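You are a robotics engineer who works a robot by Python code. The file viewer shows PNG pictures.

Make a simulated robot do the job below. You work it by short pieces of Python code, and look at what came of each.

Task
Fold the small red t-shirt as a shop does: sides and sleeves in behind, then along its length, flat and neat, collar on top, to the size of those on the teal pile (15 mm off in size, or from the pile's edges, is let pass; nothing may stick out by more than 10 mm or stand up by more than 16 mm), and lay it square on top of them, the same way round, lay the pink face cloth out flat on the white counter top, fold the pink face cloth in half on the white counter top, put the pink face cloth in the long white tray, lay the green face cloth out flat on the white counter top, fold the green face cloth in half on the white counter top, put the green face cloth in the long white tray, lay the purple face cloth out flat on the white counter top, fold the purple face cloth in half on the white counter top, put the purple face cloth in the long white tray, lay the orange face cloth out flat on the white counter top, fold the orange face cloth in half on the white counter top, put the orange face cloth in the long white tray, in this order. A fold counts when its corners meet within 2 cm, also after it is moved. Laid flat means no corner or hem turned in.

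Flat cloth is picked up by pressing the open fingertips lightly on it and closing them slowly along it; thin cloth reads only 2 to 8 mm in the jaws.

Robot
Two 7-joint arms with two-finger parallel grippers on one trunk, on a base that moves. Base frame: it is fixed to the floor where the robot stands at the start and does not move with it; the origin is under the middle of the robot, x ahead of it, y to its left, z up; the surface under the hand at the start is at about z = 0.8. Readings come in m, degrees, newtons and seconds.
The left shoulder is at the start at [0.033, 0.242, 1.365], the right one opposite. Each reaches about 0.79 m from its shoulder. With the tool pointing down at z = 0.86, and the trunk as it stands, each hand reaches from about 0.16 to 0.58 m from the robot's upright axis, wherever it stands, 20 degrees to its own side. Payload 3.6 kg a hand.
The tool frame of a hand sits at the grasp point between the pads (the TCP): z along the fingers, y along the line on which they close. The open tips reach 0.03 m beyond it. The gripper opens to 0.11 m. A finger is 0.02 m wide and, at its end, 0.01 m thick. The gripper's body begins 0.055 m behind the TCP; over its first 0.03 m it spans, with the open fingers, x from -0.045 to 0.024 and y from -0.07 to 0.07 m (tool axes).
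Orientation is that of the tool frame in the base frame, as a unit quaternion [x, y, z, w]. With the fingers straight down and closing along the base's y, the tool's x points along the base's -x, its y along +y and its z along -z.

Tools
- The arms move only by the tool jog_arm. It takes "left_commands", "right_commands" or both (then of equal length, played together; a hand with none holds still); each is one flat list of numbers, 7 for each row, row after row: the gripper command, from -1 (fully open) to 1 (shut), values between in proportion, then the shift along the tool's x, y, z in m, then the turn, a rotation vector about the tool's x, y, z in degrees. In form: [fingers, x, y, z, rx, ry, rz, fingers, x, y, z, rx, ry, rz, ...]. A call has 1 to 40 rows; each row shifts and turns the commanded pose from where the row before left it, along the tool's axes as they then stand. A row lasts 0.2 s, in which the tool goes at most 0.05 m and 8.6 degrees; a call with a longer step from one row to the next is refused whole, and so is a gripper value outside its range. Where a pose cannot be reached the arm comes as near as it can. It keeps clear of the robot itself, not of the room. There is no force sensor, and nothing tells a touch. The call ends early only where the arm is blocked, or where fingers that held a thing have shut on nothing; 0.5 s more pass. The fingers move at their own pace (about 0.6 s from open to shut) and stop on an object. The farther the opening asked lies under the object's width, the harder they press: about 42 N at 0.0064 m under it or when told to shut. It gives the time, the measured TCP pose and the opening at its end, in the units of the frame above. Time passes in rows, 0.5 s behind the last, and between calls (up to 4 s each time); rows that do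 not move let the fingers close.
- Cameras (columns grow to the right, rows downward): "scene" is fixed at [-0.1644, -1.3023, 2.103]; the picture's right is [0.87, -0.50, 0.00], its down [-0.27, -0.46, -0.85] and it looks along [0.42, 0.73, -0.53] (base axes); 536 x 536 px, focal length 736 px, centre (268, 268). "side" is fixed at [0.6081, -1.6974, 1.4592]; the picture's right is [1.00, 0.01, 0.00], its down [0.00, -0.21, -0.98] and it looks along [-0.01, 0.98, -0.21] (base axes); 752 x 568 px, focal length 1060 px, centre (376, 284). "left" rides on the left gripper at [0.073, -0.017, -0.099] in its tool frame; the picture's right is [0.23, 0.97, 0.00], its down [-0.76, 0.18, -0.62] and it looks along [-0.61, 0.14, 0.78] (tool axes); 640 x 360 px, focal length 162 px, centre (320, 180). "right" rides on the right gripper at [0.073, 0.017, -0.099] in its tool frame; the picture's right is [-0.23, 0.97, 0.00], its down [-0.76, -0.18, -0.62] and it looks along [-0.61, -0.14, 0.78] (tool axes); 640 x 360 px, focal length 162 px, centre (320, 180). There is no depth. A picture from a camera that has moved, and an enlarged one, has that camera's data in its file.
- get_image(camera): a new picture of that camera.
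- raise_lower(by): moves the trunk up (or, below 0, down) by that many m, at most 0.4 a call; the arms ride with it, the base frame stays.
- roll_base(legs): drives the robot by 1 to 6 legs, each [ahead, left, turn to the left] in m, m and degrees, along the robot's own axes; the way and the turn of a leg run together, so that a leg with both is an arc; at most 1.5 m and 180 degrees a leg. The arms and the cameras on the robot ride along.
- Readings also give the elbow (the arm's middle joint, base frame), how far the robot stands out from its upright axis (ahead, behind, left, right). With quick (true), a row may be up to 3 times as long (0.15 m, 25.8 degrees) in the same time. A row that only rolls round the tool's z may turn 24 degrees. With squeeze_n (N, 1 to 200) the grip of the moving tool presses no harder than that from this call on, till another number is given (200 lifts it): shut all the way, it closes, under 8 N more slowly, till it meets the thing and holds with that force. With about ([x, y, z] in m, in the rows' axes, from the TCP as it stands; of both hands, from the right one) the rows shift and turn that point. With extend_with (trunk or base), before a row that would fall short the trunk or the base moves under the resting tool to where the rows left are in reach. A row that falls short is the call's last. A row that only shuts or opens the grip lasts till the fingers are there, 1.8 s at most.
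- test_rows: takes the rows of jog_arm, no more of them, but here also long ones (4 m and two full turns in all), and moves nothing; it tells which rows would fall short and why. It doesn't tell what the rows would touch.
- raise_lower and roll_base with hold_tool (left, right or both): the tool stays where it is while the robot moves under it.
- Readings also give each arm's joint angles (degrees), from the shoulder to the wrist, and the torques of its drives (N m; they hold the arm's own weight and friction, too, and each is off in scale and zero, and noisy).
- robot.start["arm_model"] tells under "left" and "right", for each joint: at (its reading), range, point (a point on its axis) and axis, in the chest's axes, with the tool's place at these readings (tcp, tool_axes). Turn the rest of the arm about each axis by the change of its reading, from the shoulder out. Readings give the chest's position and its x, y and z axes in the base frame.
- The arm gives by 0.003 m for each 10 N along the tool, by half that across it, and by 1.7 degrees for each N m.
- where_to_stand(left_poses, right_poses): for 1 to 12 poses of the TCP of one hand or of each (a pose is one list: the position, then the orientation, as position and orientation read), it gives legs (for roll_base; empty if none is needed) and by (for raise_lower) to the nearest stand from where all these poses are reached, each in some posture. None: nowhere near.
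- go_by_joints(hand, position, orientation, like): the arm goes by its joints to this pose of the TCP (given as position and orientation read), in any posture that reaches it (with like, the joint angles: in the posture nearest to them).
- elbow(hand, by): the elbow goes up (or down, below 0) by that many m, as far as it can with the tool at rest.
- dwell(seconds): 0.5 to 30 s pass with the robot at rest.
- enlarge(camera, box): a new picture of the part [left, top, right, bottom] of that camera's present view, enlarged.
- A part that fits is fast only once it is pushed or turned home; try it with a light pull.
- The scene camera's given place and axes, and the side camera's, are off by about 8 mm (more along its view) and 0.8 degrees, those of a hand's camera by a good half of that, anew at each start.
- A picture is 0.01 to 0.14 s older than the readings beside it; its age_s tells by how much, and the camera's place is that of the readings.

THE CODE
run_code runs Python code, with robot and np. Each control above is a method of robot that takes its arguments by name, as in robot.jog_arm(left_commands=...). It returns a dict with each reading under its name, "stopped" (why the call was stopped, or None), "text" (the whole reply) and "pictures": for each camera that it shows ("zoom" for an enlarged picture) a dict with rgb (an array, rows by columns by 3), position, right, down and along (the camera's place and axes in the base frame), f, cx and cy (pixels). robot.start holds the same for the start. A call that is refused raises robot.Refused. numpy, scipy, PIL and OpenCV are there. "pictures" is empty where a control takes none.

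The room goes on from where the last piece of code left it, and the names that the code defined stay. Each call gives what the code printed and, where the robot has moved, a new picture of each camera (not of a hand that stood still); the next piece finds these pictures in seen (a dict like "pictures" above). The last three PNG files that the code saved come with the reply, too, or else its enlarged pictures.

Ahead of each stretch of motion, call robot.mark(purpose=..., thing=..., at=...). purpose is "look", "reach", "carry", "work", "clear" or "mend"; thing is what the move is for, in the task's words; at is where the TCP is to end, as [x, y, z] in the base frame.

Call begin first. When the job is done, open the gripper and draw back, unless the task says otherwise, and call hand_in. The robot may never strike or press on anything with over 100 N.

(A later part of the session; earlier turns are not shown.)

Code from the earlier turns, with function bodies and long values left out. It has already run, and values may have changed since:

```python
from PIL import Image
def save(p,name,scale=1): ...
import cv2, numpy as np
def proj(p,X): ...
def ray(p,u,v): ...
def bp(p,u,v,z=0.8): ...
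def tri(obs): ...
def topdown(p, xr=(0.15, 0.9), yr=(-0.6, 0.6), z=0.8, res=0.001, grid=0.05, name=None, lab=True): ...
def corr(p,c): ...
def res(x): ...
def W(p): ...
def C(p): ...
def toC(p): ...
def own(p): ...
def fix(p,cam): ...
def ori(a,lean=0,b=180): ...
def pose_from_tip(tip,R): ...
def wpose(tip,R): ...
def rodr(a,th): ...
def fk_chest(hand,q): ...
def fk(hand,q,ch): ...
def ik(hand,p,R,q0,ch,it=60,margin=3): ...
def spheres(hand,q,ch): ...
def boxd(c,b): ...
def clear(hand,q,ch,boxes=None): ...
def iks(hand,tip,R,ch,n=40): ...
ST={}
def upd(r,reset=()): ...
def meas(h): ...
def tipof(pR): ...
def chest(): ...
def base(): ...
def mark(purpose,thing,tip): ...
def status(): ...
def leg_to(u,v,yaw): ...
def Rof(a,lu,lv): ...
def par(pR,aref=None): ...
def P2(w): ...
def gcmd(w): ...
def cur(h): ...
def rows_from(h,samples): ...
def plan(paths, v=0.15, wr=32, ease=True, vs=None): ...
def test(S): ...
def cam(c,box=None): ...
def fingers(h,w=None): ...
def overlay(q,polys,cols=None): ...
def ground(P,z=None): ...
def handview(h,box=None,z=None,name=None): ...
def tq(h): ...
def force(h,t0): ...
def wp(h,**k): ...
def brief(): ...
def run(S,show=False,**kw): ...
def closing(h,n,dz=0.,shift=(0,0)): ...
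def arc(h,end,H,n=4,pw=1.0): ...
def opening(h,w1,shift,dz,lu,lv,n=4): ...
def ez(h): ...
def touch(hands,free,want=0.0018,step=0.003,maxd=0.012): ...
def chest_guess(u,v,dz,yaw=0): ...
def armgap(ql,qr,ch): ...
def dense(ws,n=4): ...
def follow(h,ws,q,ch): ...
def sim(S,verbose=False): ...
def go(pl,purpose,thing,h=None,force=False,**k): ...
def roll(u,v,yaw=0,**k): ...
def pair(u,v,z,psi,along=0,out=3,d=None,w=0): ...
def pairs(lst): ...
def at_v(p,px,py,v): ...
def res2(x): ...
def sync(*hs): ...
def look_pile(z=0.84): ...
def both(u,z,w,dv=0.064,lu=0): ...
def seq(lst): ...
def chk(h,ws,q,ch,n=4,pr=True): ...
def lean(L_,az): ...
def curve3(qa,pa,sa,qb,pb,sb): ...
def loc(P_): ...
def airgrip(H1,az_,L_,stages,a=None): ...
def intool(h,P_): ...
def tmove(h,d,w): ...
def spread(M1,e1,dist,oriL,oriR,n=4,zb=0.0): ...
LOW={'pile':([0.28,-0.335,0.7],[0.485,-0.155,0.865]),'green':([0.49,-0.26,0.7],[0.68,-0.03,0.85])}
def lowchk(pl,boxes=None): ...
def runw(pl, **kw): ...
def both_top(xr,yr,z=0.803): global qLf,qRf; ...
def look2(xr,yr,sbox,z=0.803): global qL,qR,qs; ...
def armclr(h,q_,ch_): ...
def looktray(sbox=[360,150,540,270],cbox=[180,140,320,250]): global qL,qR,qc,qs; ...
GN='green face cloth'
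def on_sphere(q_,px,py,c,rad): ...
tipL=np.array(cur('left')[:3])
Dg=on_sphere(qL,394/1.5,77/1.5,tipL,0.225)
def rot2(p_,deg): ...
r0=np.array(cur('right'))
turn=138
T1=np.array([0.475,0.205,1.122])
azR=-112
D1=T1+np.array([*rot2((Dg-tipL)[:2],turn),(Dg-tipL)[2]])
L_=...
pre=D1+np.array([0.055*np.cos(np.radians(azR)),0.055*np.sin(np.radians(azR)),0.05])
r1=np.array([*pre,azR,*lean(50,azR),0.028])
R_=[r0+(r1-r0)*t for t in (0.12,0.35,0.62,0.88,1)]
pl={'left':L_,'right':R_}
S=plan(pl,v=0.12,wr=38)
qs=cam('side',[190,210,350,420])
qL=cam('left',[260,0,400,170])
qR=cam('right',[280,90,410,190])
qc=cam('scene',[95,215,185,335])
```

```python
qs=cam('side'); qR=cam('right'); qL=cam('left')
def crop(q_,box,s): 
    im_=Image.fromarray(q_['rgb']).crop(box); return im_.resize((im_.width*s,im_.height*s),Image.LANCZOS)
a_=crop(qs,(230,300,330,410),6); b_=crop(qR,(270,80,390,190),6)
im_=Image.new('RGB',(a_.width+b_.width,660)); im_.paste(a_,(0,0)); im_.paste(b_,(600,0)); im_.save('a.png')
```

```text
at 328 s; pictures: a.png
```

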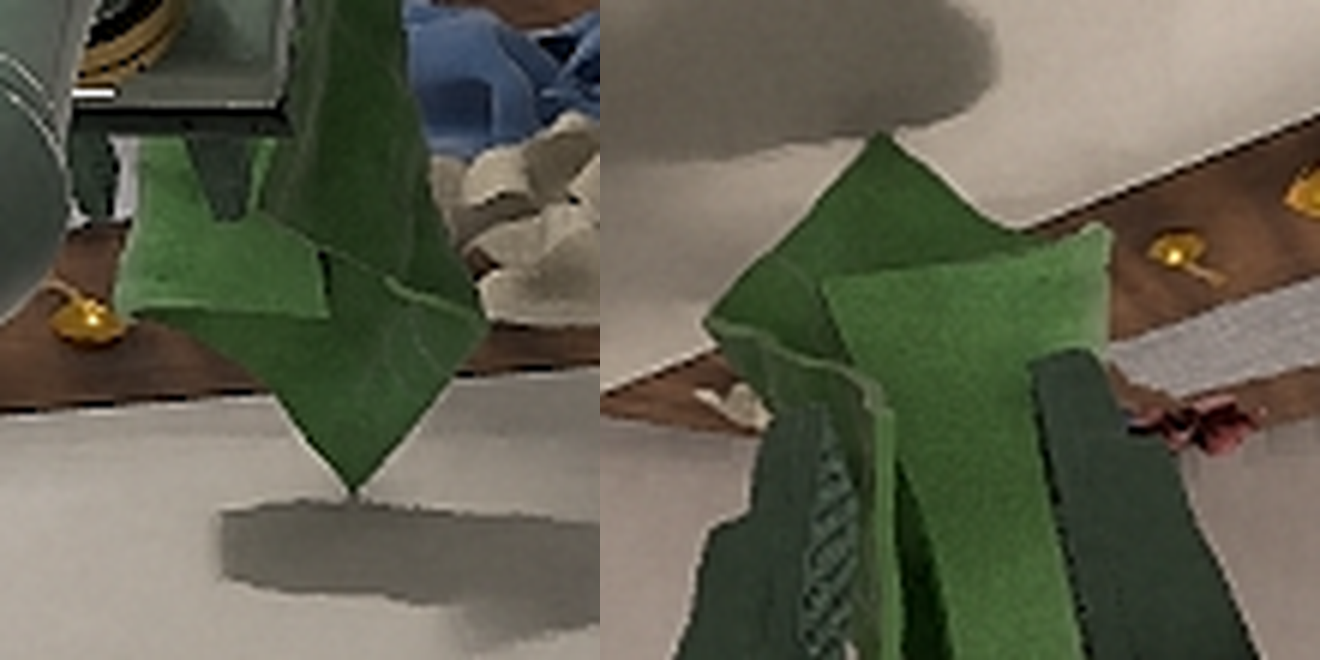

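```python
Bt=tri([(qs,230+353/6,300+493/6),(qR,270+282/6,80+130/6)]); print(Bt)
dzz=0.800-Bt[0][2]-0.010; print(dzz)
r=run(plan({'left':[wp('left',d=[0,0,dzz])],'right':[wp('right',d=[0,0,dzz])]},v=0.05)); upd(robot.dwell(seconds=1.0))
obs=[]
for i in range(2):
    qR=cam('right',[280,90,410,190]); qL=cam('left',[260,0,400,170]); obs.append((qR,qL))
    if i==0: upd(robot.dwell(seconds=0.6))
Image.fromarray(np.vstack([np.hstack([o[0]['rgb'],o[1]['rgb']]) for o in obs])).save('a.png')
```

```text
(array([0.5193, 0.293 , 0.7915]), [np.float64(0.0001), np.float64(0.0001)])
-0.0014528827724965467
t 328.6 | l tip [0.4749 0.2042 1.1208] err [-0.1 -0.8  0.3] w 0.0029 F [-14.3   0.5  -5.7] | r tip [0.4178 0.0823 0.9607] err [-0.3 -0.3  0.4] w 0.0299 F [8.  5.3 3.6]
at 331 s; pictures: scene, side, a.png
```

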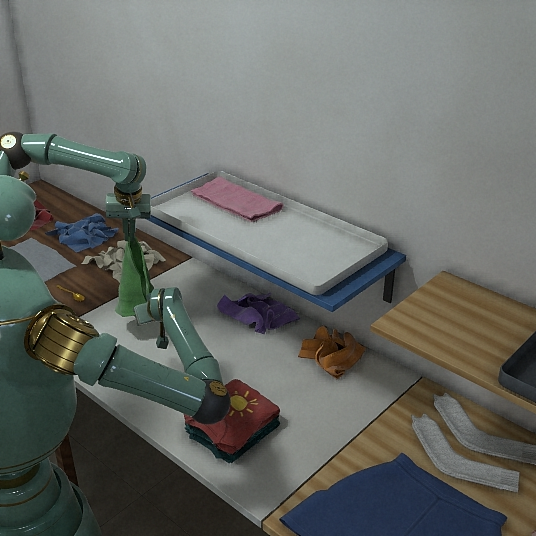

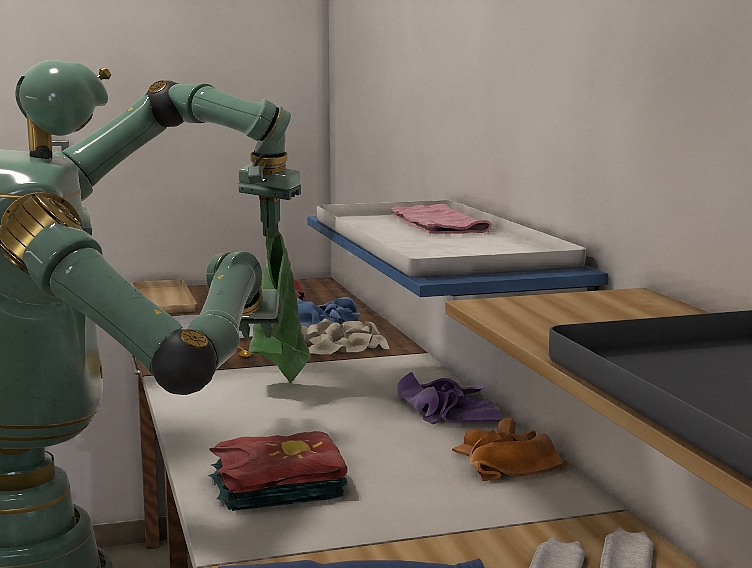

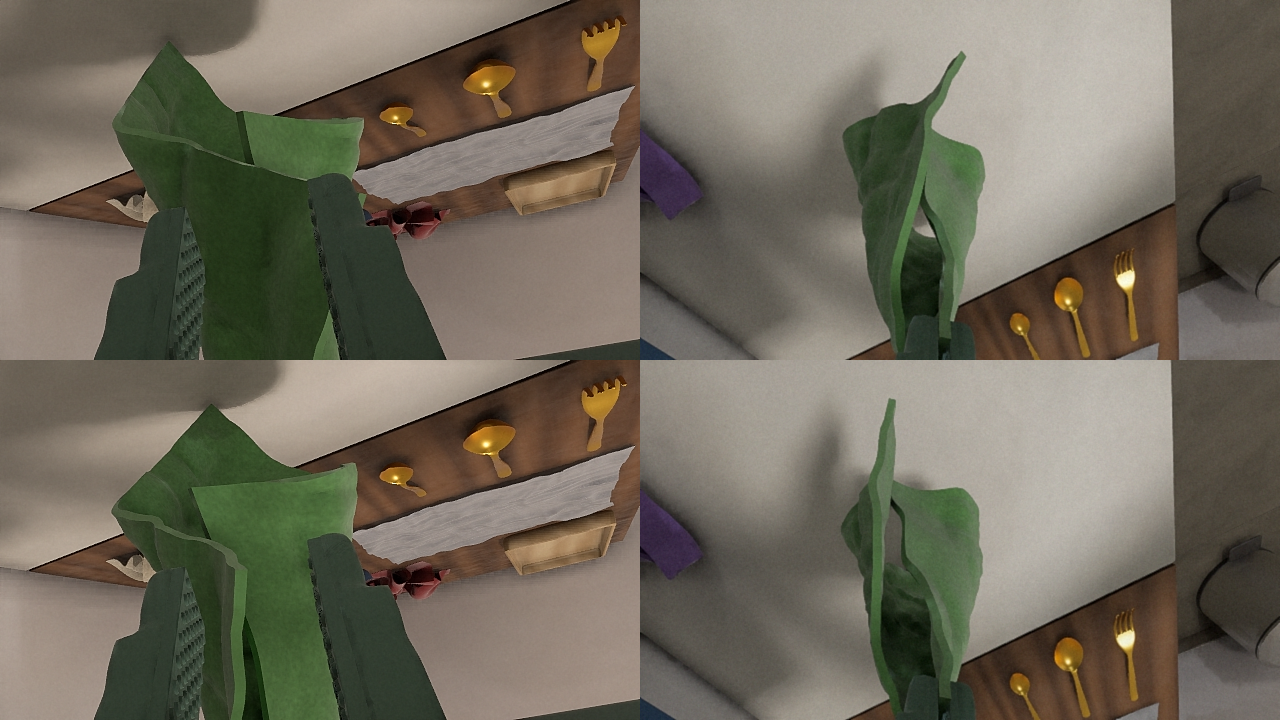

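```python
r=run(plan({'left':[wp('left',d=[0,0,-0.025])],'right':[wp('right',d=[0,0,-0.025])]},v=0.05)); upd(robot.dwell(seconds=1.0))
obs=[]
for i in range(2):
    qR=cam('right',[280,90,410,190]); qL=cam('left',[260,0,400,170]); obs.append((qR,qL))
    if i==0: upd(robot.dwell(seconds=0.6))
Image.fromarray(np.vstack([np.hstack([o[0]['rgb'],o[1]['rgb']]) for o in obs])).save('a.png')
```

```text
t 332.2 | l tip [0.4744 0.2041 1.0959] err [-0.6 -0.9  0.4] w 0.0029 F [-14.8   1.6  -2.5] | r tip [0.4173 0.0821 0.9348] err [-0.8 -0.6 -0.5] w 0.0299 F [7.9 5.5 4.1]
at 334 s; pictures: scene, right, left, side, a.png
```

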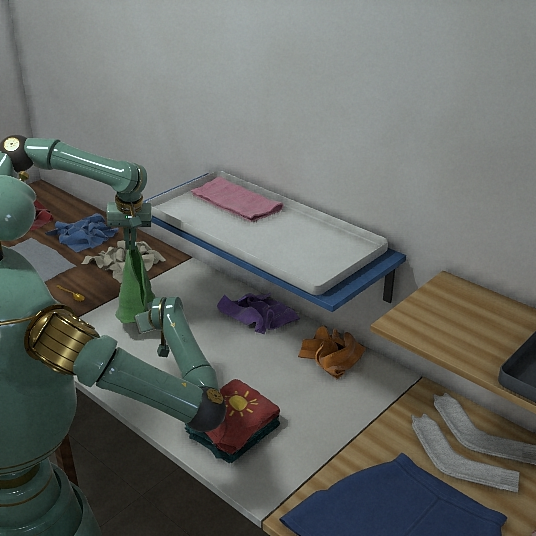

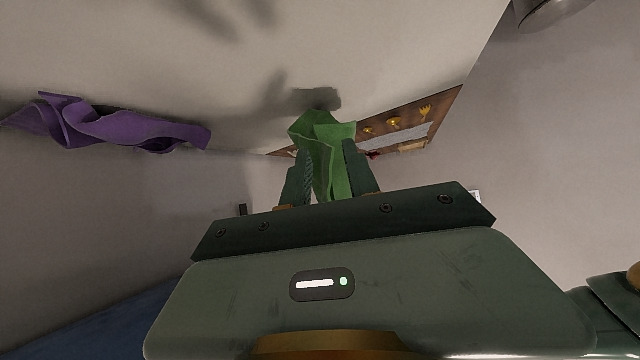

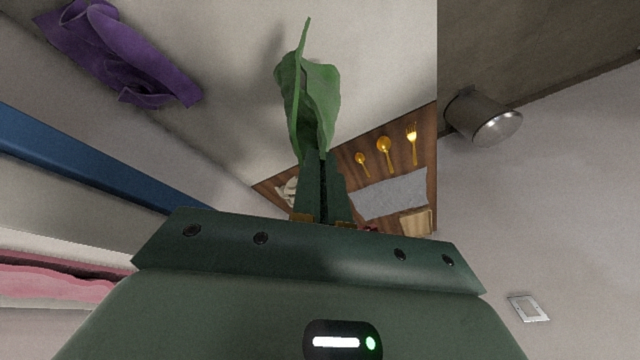

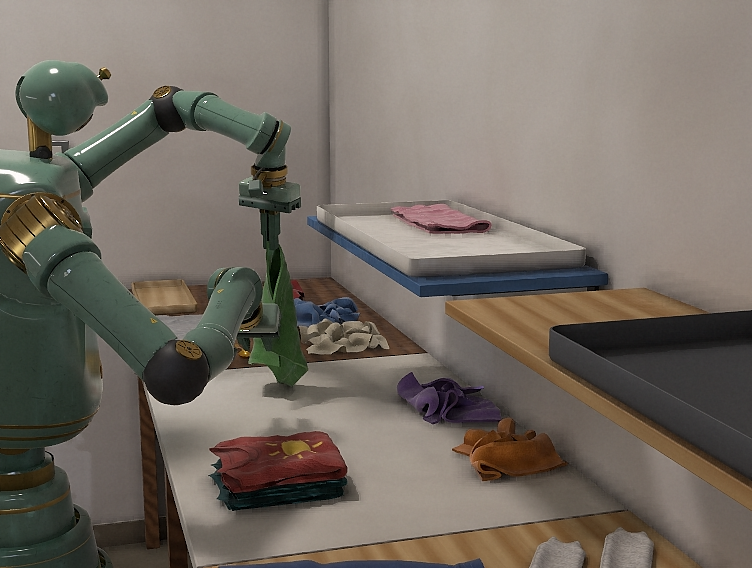

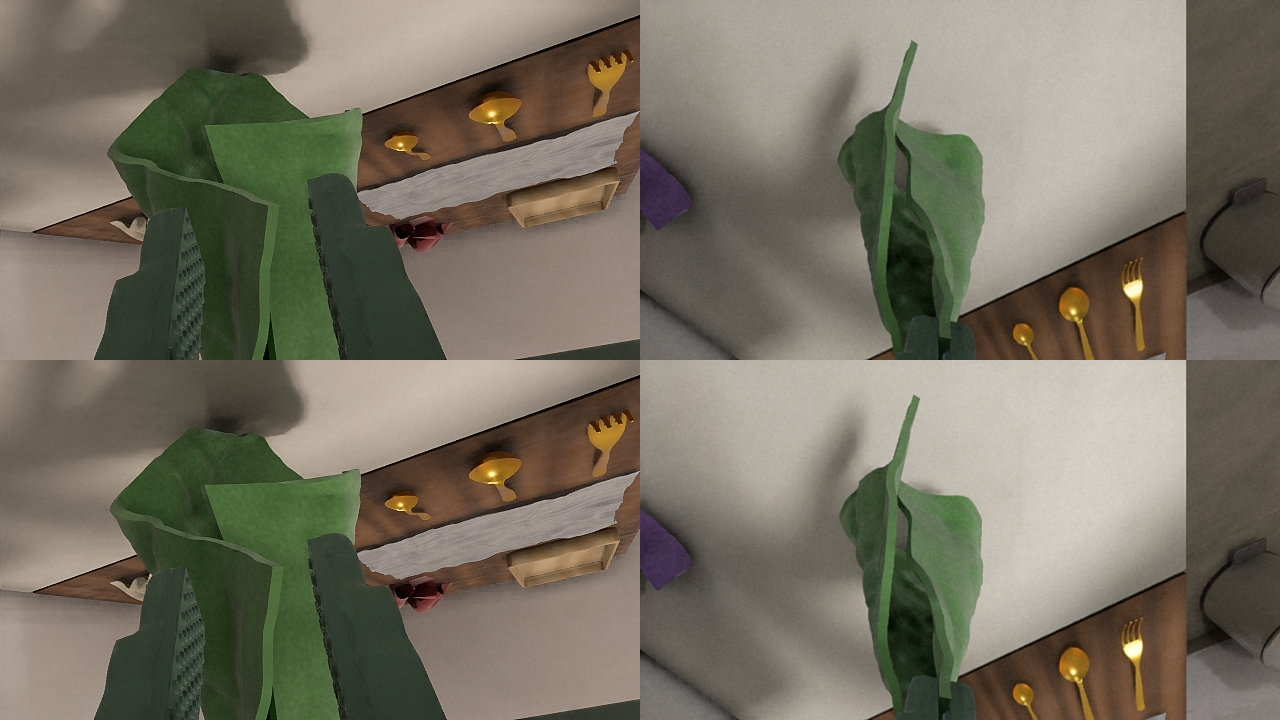

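```python
Dp=tri([(qR,277,207),(qL,277,37)]); print(Dp,intool('right',Dp[0]))
lh=[(277,37),(268,62),(257,95),(250,130),(245,180),(240,230),(240,280),(252,320)]
for P_,e_ in curve3(qR,[(277,207),(272,250),(269,300),(264,355)],1,qL,lh,1): print('hem',P_,intool('right',P_),round(e_,4))
for P_,e_ in curve3(qR,[(250,193),(220,181),(185,175)],1,qL,[(277,37),(266,70),(255,100),(235,110),(215,130),(202,155)],1): print('low',P_,intool('right',P_),round(e_,4))
```

```text
(array([0.4331, 0.133 , 0.9216]), [np.float64(0.0025), np.float64(0.0025)]) [-0.0231  0.005   0.0489]
hem [0.4331 0.133  0.9216] [-0.0231  0.005   0.0489] 0.005
hem [0.4349 0.1315 0.9362] [-0.0339  0.0027  0.0389] 0.0006
hem [0.4404 0.134  0.953 ] [-0.0495 -0.0015  0.0315] 0.0
hem [0.4492 0.1392 0.9722] [-0.0695 -0.0077  0.0254] 0.0002
low [0.4411 0.1361 0.9133] [-0.0205 -0.0013  0.0587] 0.0
low [0.4592 0.1483 0.9014] [-0.0231 -0.0136  0.0802] 0.0002
low [0.4765 0.1511 0.8931] [-0.0226 -0.0285  0.0925] 0.0
at 334 s; pictures: none, as the robot has not moved
```

```python
ws=[tmove('right',[-0.028,0.002,0.020],0.03),tmove('right',[-0.034,0.001,0.045],0.028),tmove('right',[-0.034,0.0,0.062],0.024)]
S=plan({'right':ws},vs=[0.07,0.06,0.04]); sim(S); test(S); mark('reach',GN,ws[-1][:3]); r=run(S)
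qR=cam('right',[280,100,380,190]); qL=cam('left',[260,0,360,80])
Image.fromarray(np.hstack([qR['rgb'],qL['rgb']])).save('a.png')
```

```text
sim right 9 rows; end q [  53.   30.  -62.  115. -145.   65.  165.] min clr 0.121@4 max err 0.0000@0
 gap 0.118@6
 test: every row is in reach
t 336.1 | l tip [0.4745 0.204  1.096 ] err [-0.5 -1.   0.5] w 0.0029 F [-14.8   0.3  -3.9] | r tip [0.4432 0.1462 0.9217] err [-0.9 -0.8  0.2] w 0.0238 F [ 9.4  6.  -0.4]
at 336 s; pictures: scene, right, side, a.png
```

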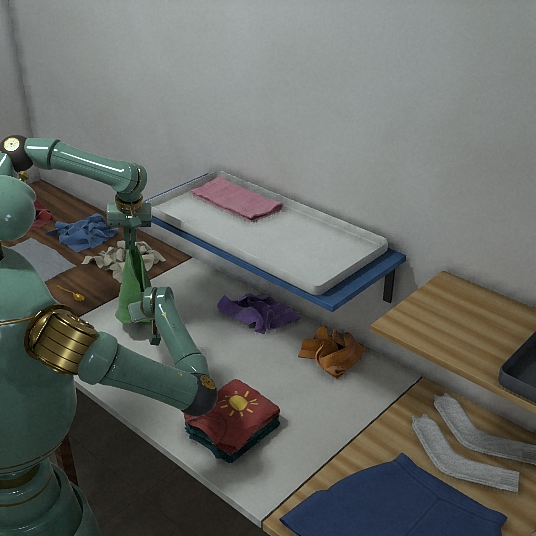

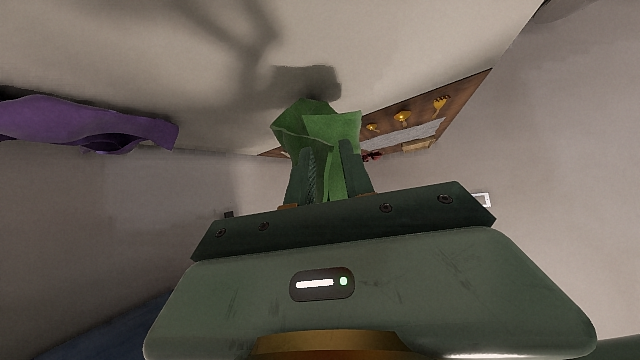

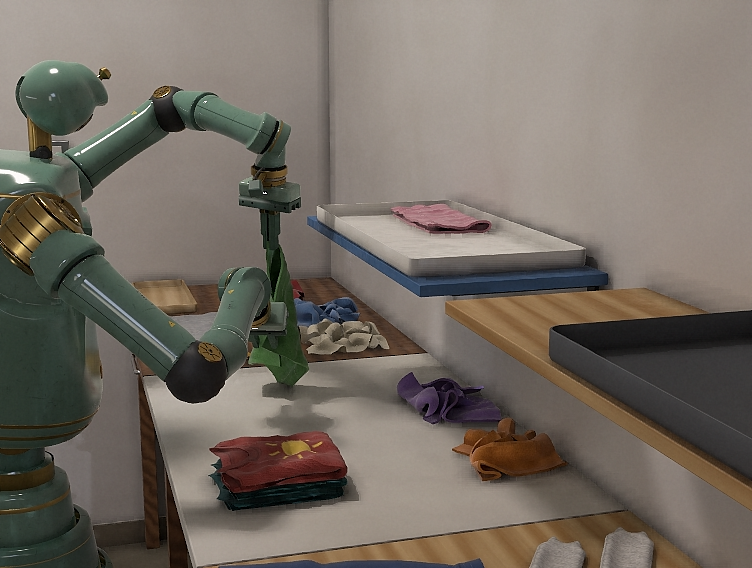

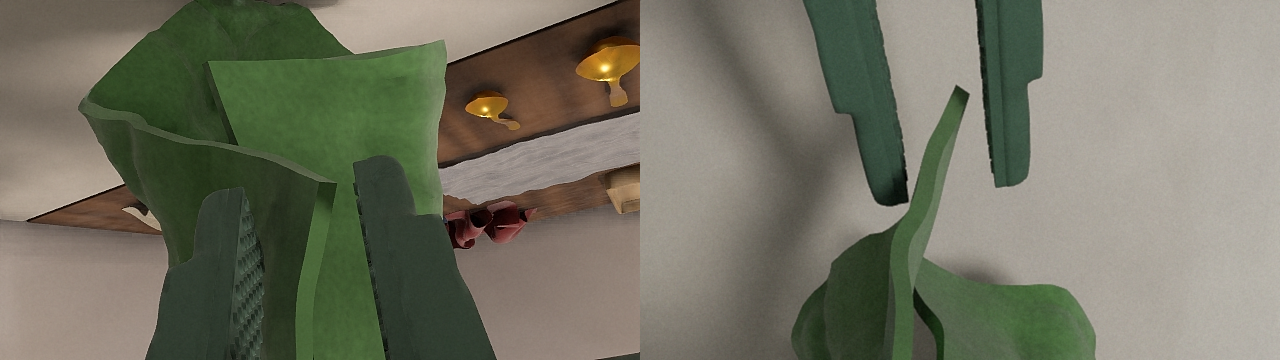

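```python
r=run({'right':closing('right',2)},squeeze_n=20)
assert ST['right_width']>0.0015
pl=spread([0.29,0.12,1.062],[0,1,0],0.203,[90,0,12],[-90,0,-3],n=5)
for w_ in pl['left']: print(np.round(w_,3))
S=plan(pl,v=0.15,wr=40); sim(S); test(S)
```

```text
t 338.6 | l tip [0.4745 0.204  1.096 ] err [-0.5 -1.   0.5] w 0.0029 F [-14.7   0.8  -3.3] | r tip [0.4435 0.1464 0.9215] err [-0.6 -0.5 -0. ] w 0.0029 F [8.  4.3 0.8]
[  0.439   0.215   1.096 200.4    -1.31   -5.033   0.   ]
[  0.403   0.222   1.093 172.8    -0.982  -0.774   0.   ]
[  0.366   0.226   1.086 145.2    -0.655   3.484   0.   ]
[  0.328   0.226   1.075 117.6    -0.327   7.742   0.   ]
[ 0.29   0.222  1.062 90.     0.    12.     0.   ]
 sim left 19 rows; end q [ 101.   44.  -73.  140.  140. -108.   42.] min clr 0.038@0 max err 0.0000@0
 sim right 19 rows; end q [  99.   31.  -70.  135. -121.  126.  151.] min clr 0.124@1 max err 0.0000@0
 gap 0.111@11
 test: every row is in reach
at 339 s; pictures: scene, right, side
```

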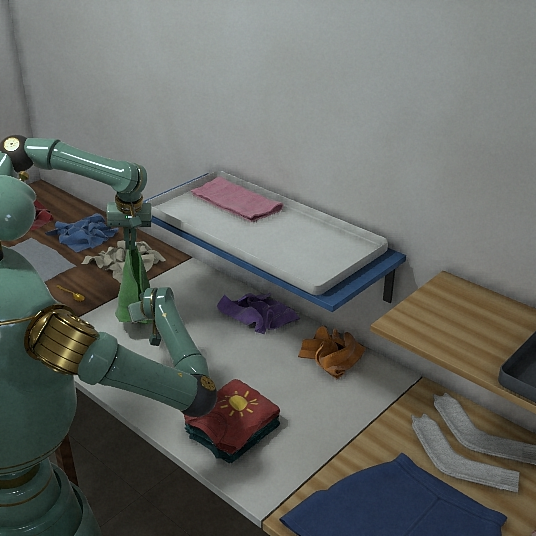

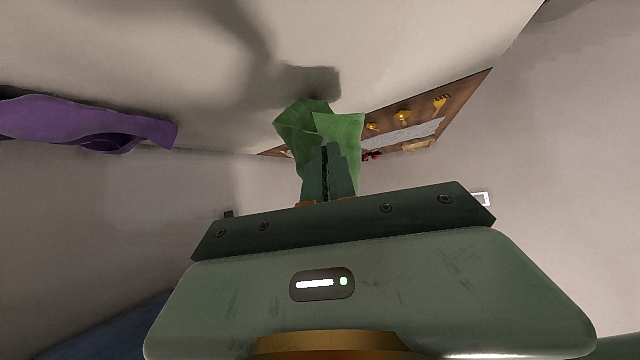

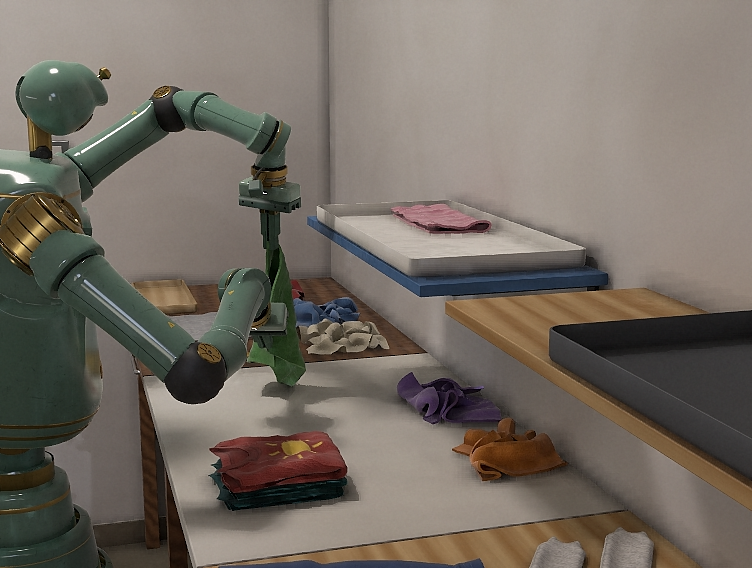

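```python
pl=spread([0.297,0.12,1.062],[0,1,0],0.203,[90,0,10],[-90,0,-3],n=5,zb=0.025)
S=plan(pl,v=0.15,wr=40); sim(S); mark('work',GN,pl['left'][-1][:3]); r=run(S)
qc=cam('scene',[40,220,240,420]); save(qc,'a.png',1.5)
qs=cam('side',[110,250,290,420]); save(qs,'b.png',1.3)
```

```text
sim left 19 rows; end q [ 100.   42.  -72.  138.  141. -112.   44.] min clr 0.039@0 max err 0.0000@0
 sim right 19 rows; end q [  99.   31.  -71.  133. -120.  125.  150.] min clr 0.117@3 max err 0.0000@0
 gap 0.109@11
t 343.2 | l tip [0.2966 0.2207 1.062 ] err [-0.4 -0.8 -0. ] w 0.0029 F [-9.7  7.5  8. ] | r tip [0.2966 0.018  1.0621] err [-0.4 -0.5  0.1] w 0.0029 F [-7.1 -4.  12.3]
at 344 s; pictures: scene, right, left, side, a.png, b.png
```

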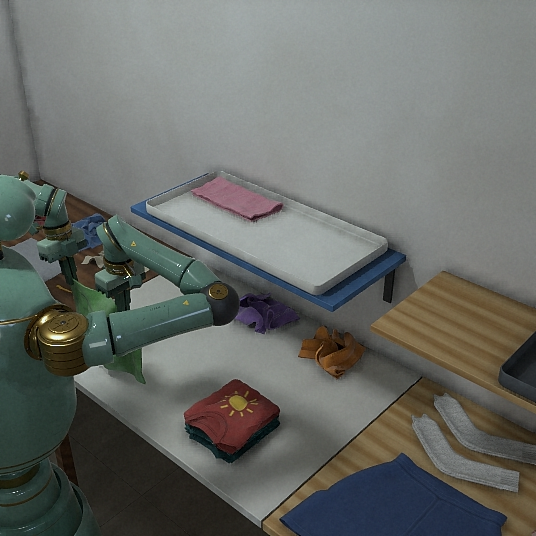

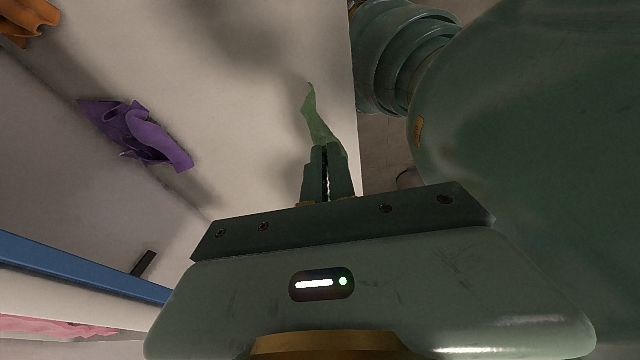

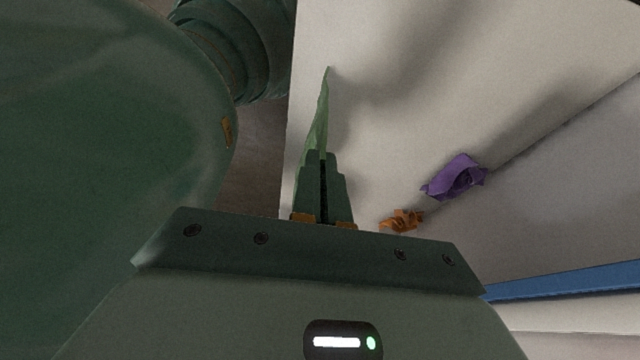

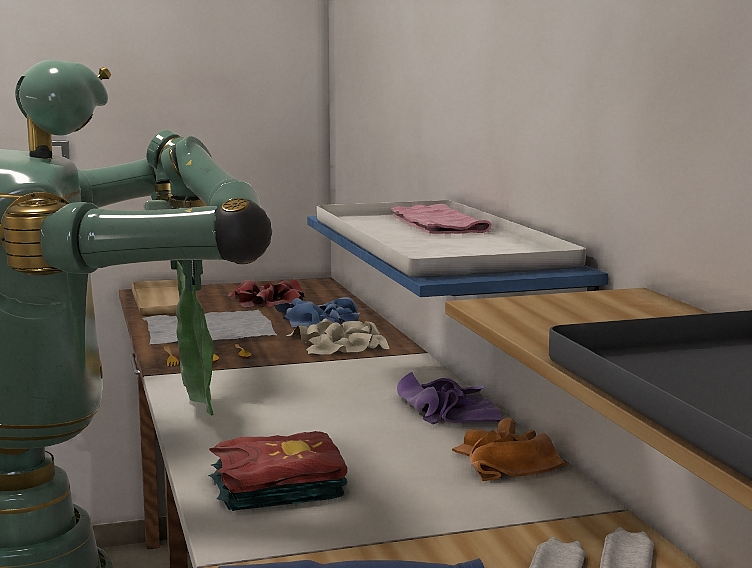

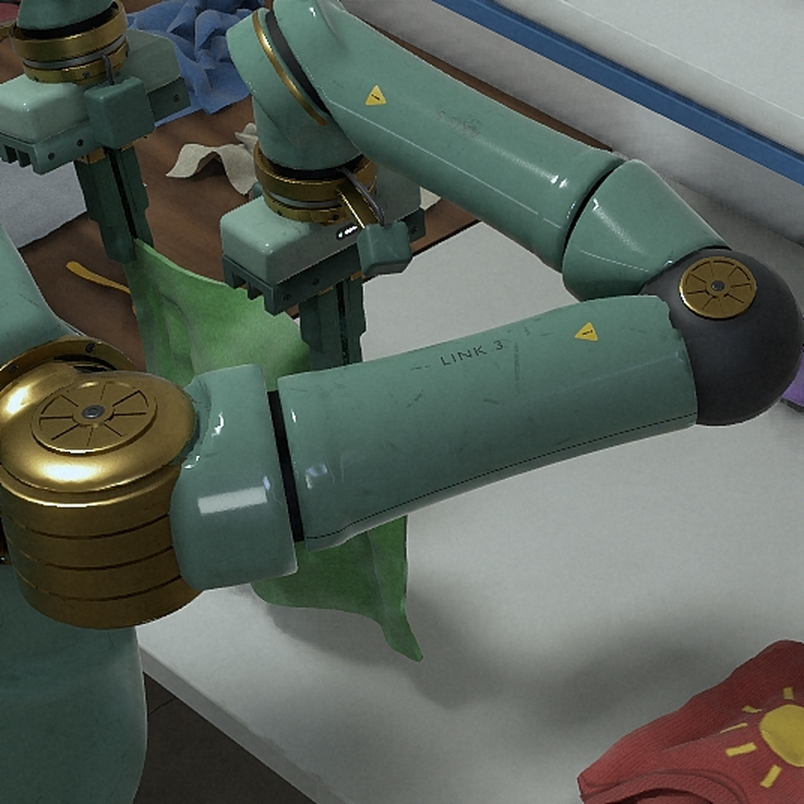

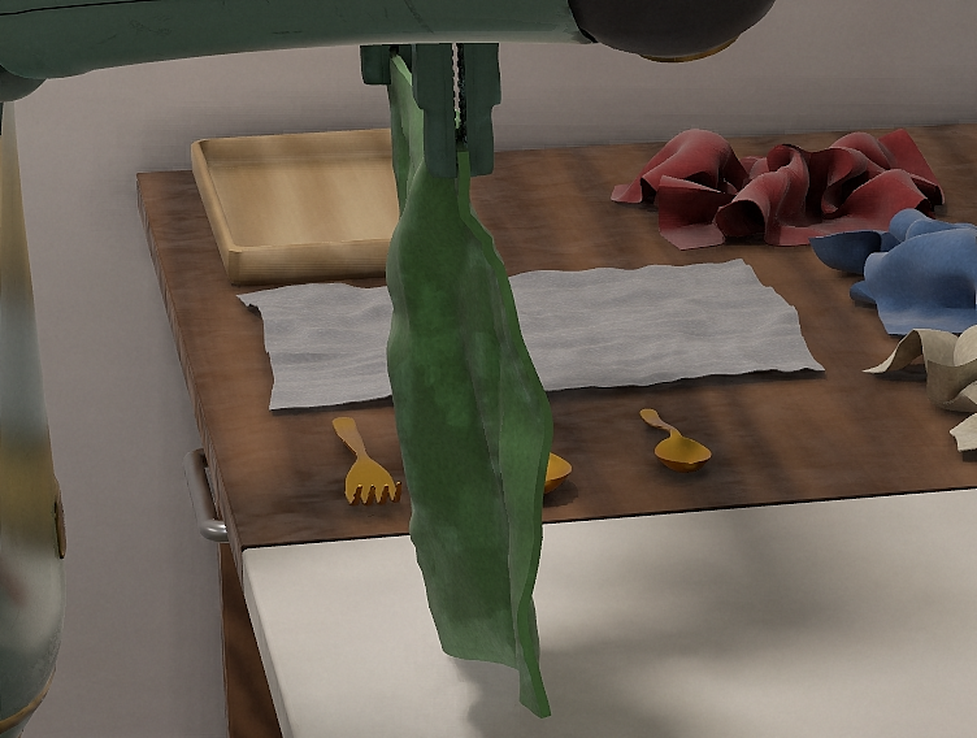

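```python
BR=tri([(qc,421/1.5,660/1.5),(qs,547/1.3,716/1.3)]); print(BR)
qLf=cam('left'); print('BL',at_v(qLf,328,66,0.235), 'mid',tri([(qc,265/1.5,600/1.5),(qs,443/1.3,652/1.3)]))
def sweep(zc,vL,vR,u0,u1,lvL,lvR,aL=90,aR=-90):
    prof=[(u0+0.008,zc+0.010),(u0+0.052,zc-0.008),(u0+0.105,zc-0.055),(u0+0.165,zc-0.125),(u1-0.032,0.838),(u1,0.807)]
    L_,R_=[],[]; l0,r0=cur('left'),cur('right')
    for i,(u_,z_) in enumerate(prof):
        t=(i+1)/len(prof); s_=min(1,t*3)
        L_.append([u_,l0[1]+(vL-l0[1])*s_,z_,l0[3]+(aL-l0[3])*t,-6*t,l0[5]+(lvL-l0[5])*t,0]); R_.append([u_,r0[1]+(vR-r0[1])*s_,z_,r0[3]+(aR-r0[3])*t,-6*t,r0[5]+(lvR-r0[5])*t,0])
    return {'left':L_,'right':R_}
zc=1.062-(BR[0][2]-0.80); print(zc)
pl=sweep(zc,0.227,0.013,0.297,0.548,8,-2)
S=plan(pl,v=0.14,wr=32); sim(S); test(S)
```

```text
(array([0.3199, 0.    , 0.8353]), [np.float64(0.0016), np.float64(0.0016)])
BL [0.3004 0.235  0.8136] mid (array([0.2941, 0.131 , 0.8247]), [np.float64(0.0001), np.float64(0.0001)])
1.026735710833786
 sim left 15 rows; end q [ 65.  23. -67.  76.  89. -96. -14.] min clr 0.037@12 max err 0.0000@0
 sim right 15 rows; end q [  77.   20.  -88.   73. -138.   89.  119.] min clr 0.035@12 max err 0.0000@0
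 gap 0.136@0
 test: every row is in reach
at 345 s; pictures: scene, side
```

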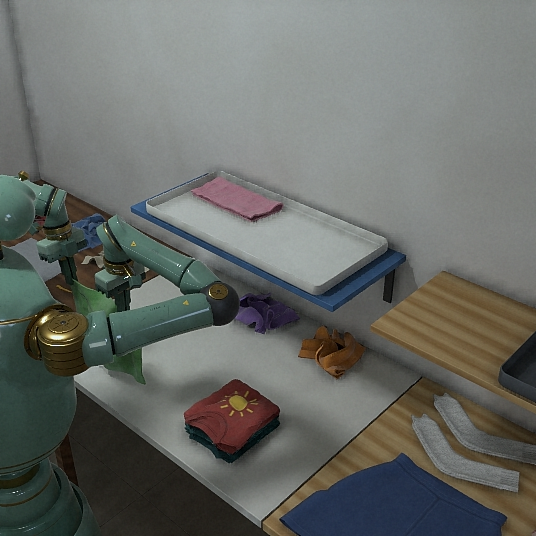

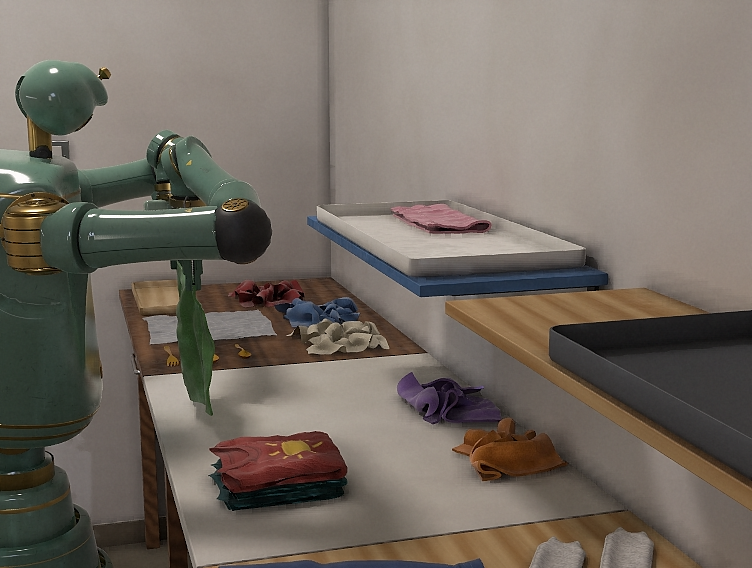

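```python
pl=sweep(1.030,0.227,0.013,0.297,0.550,8,-2)
S=plan(pl,v=0.14,wr=32); mark('work',GN,pl['left'][-1][:3]); r=run(S)
qc=cam('scene',[60,260,240,420]); save(qc,'a.png',1.5)
qs=cam('side',[180,350,380,450]); save(qs,'b.png',1.4)
qL=cam('left',[220,90,420,200]); qR=cam('right',[220,90,420,200])
Image.fromarray(np.hstack([qL['rgb'],qR['rgb']])).save('c.png')
```

```text
t 348.3 | l tip [0.5496 0.227  0.8076] err [-0.4 -0.   0.6] w 0.0029 F [ 3.2 -3.3 -6. ] | r tip [0.5492 0.0133 0.8077] err [-0.8  0.3  0.7] w 0.0029 F [ 0.5 -0.   0.8]
at 348 s; pictures: scene, right, left, side, a.png, b.png, c.png
```

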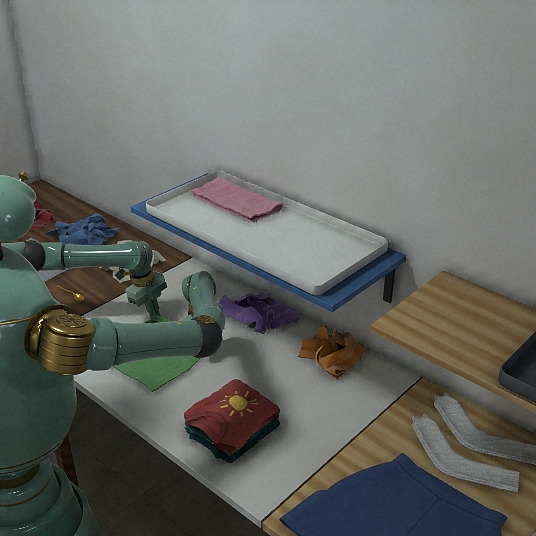

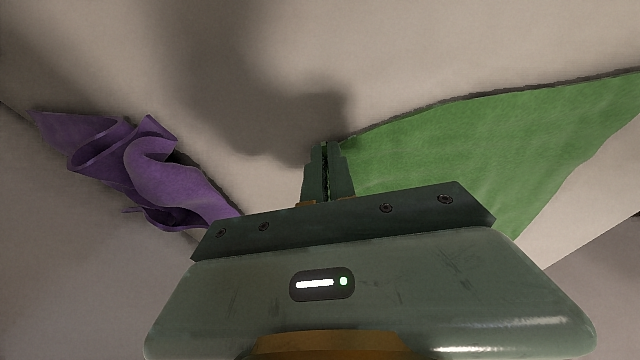

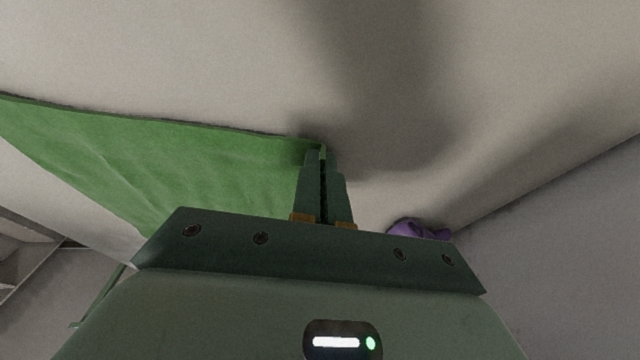

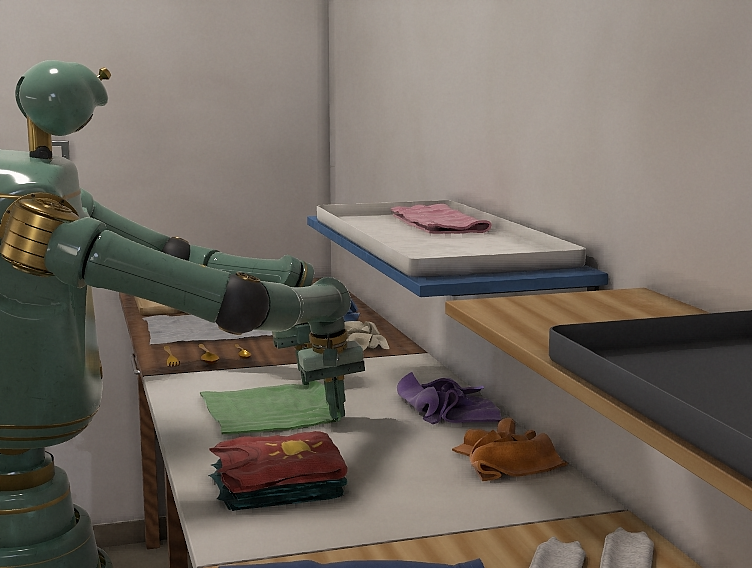

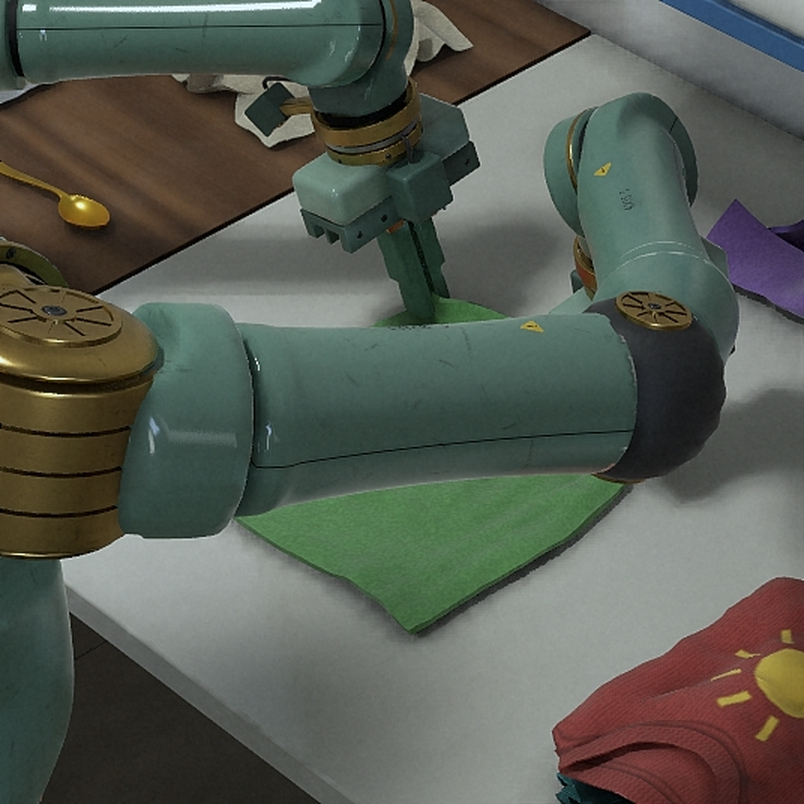

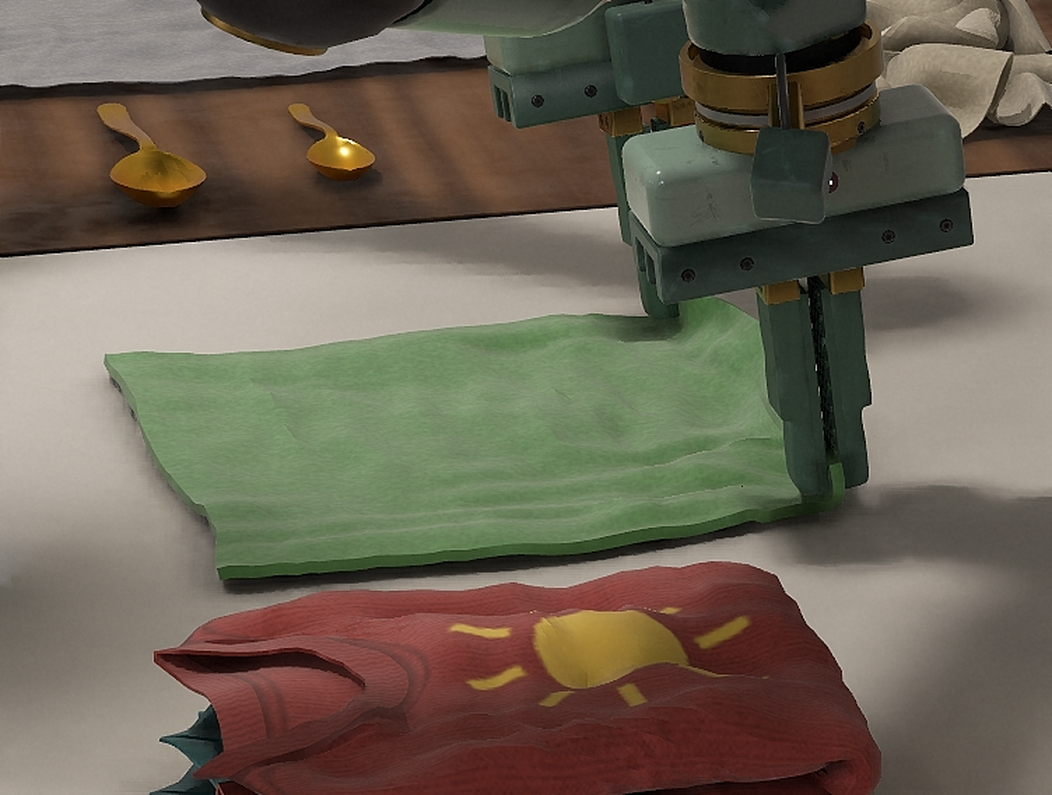

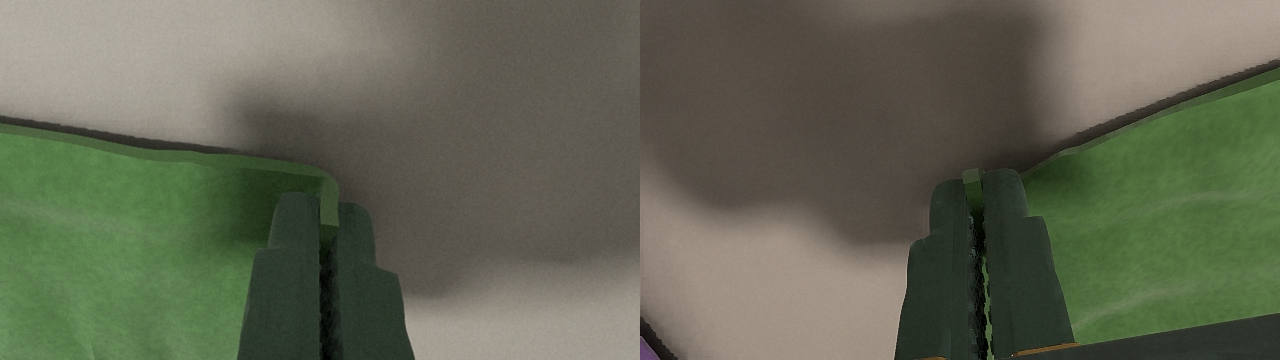

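```python
pl={h:[wp(h,d=[0.006,0,0.001],lu=-5,w=0.014),wp(h,d=[0.016,0,0.003],lu=-3,w=0.032),wp(h,d=[0.018,0,0.010],lu=-2,w=0.036),wp(h,d=[0.010,0,0.019],lu=0,lv=s_*3,w=0.036)] for h,s_ in (('left',1),('right',-1))}
S=plan(pl,vs=[0.03,0.04,0.05,0.05],wr=30); sim(S)
mark('clear',GN,pl['left'][-1][:3]); r=run(S,squeeze_n=200); upd(robot.dwell(seconds=0.5))
look2((0.28,0.62),(-0.04,0.28),[180,350,380,450],0.802)
```

```text
sim left 6 rows; end q [  71.   17.  -69.   65.   97. -106.  -13.] min clr 0.012@5 max err 0.0000@0
 sim right 6 rows; end q [  80.   16.  -87.   63. -131.   94.  109.] min clr 0.012@5 max err 0.0000@0
 gap 0.121@5
t 350.0 | l tip [0.5596 0.227  0.8259] err [-0.4  0.  -0.1] w 0.0360 F [-1.  -1.1 -7.3] | r tip [0.5592 0.0131 0.8266] err [-0.8  0.1  0.6] w 0.0356 F [-2.1 -0.2 -0.5]
at 350 s; pictures: scene, right, left, side, b.png, c.png, a.png
```

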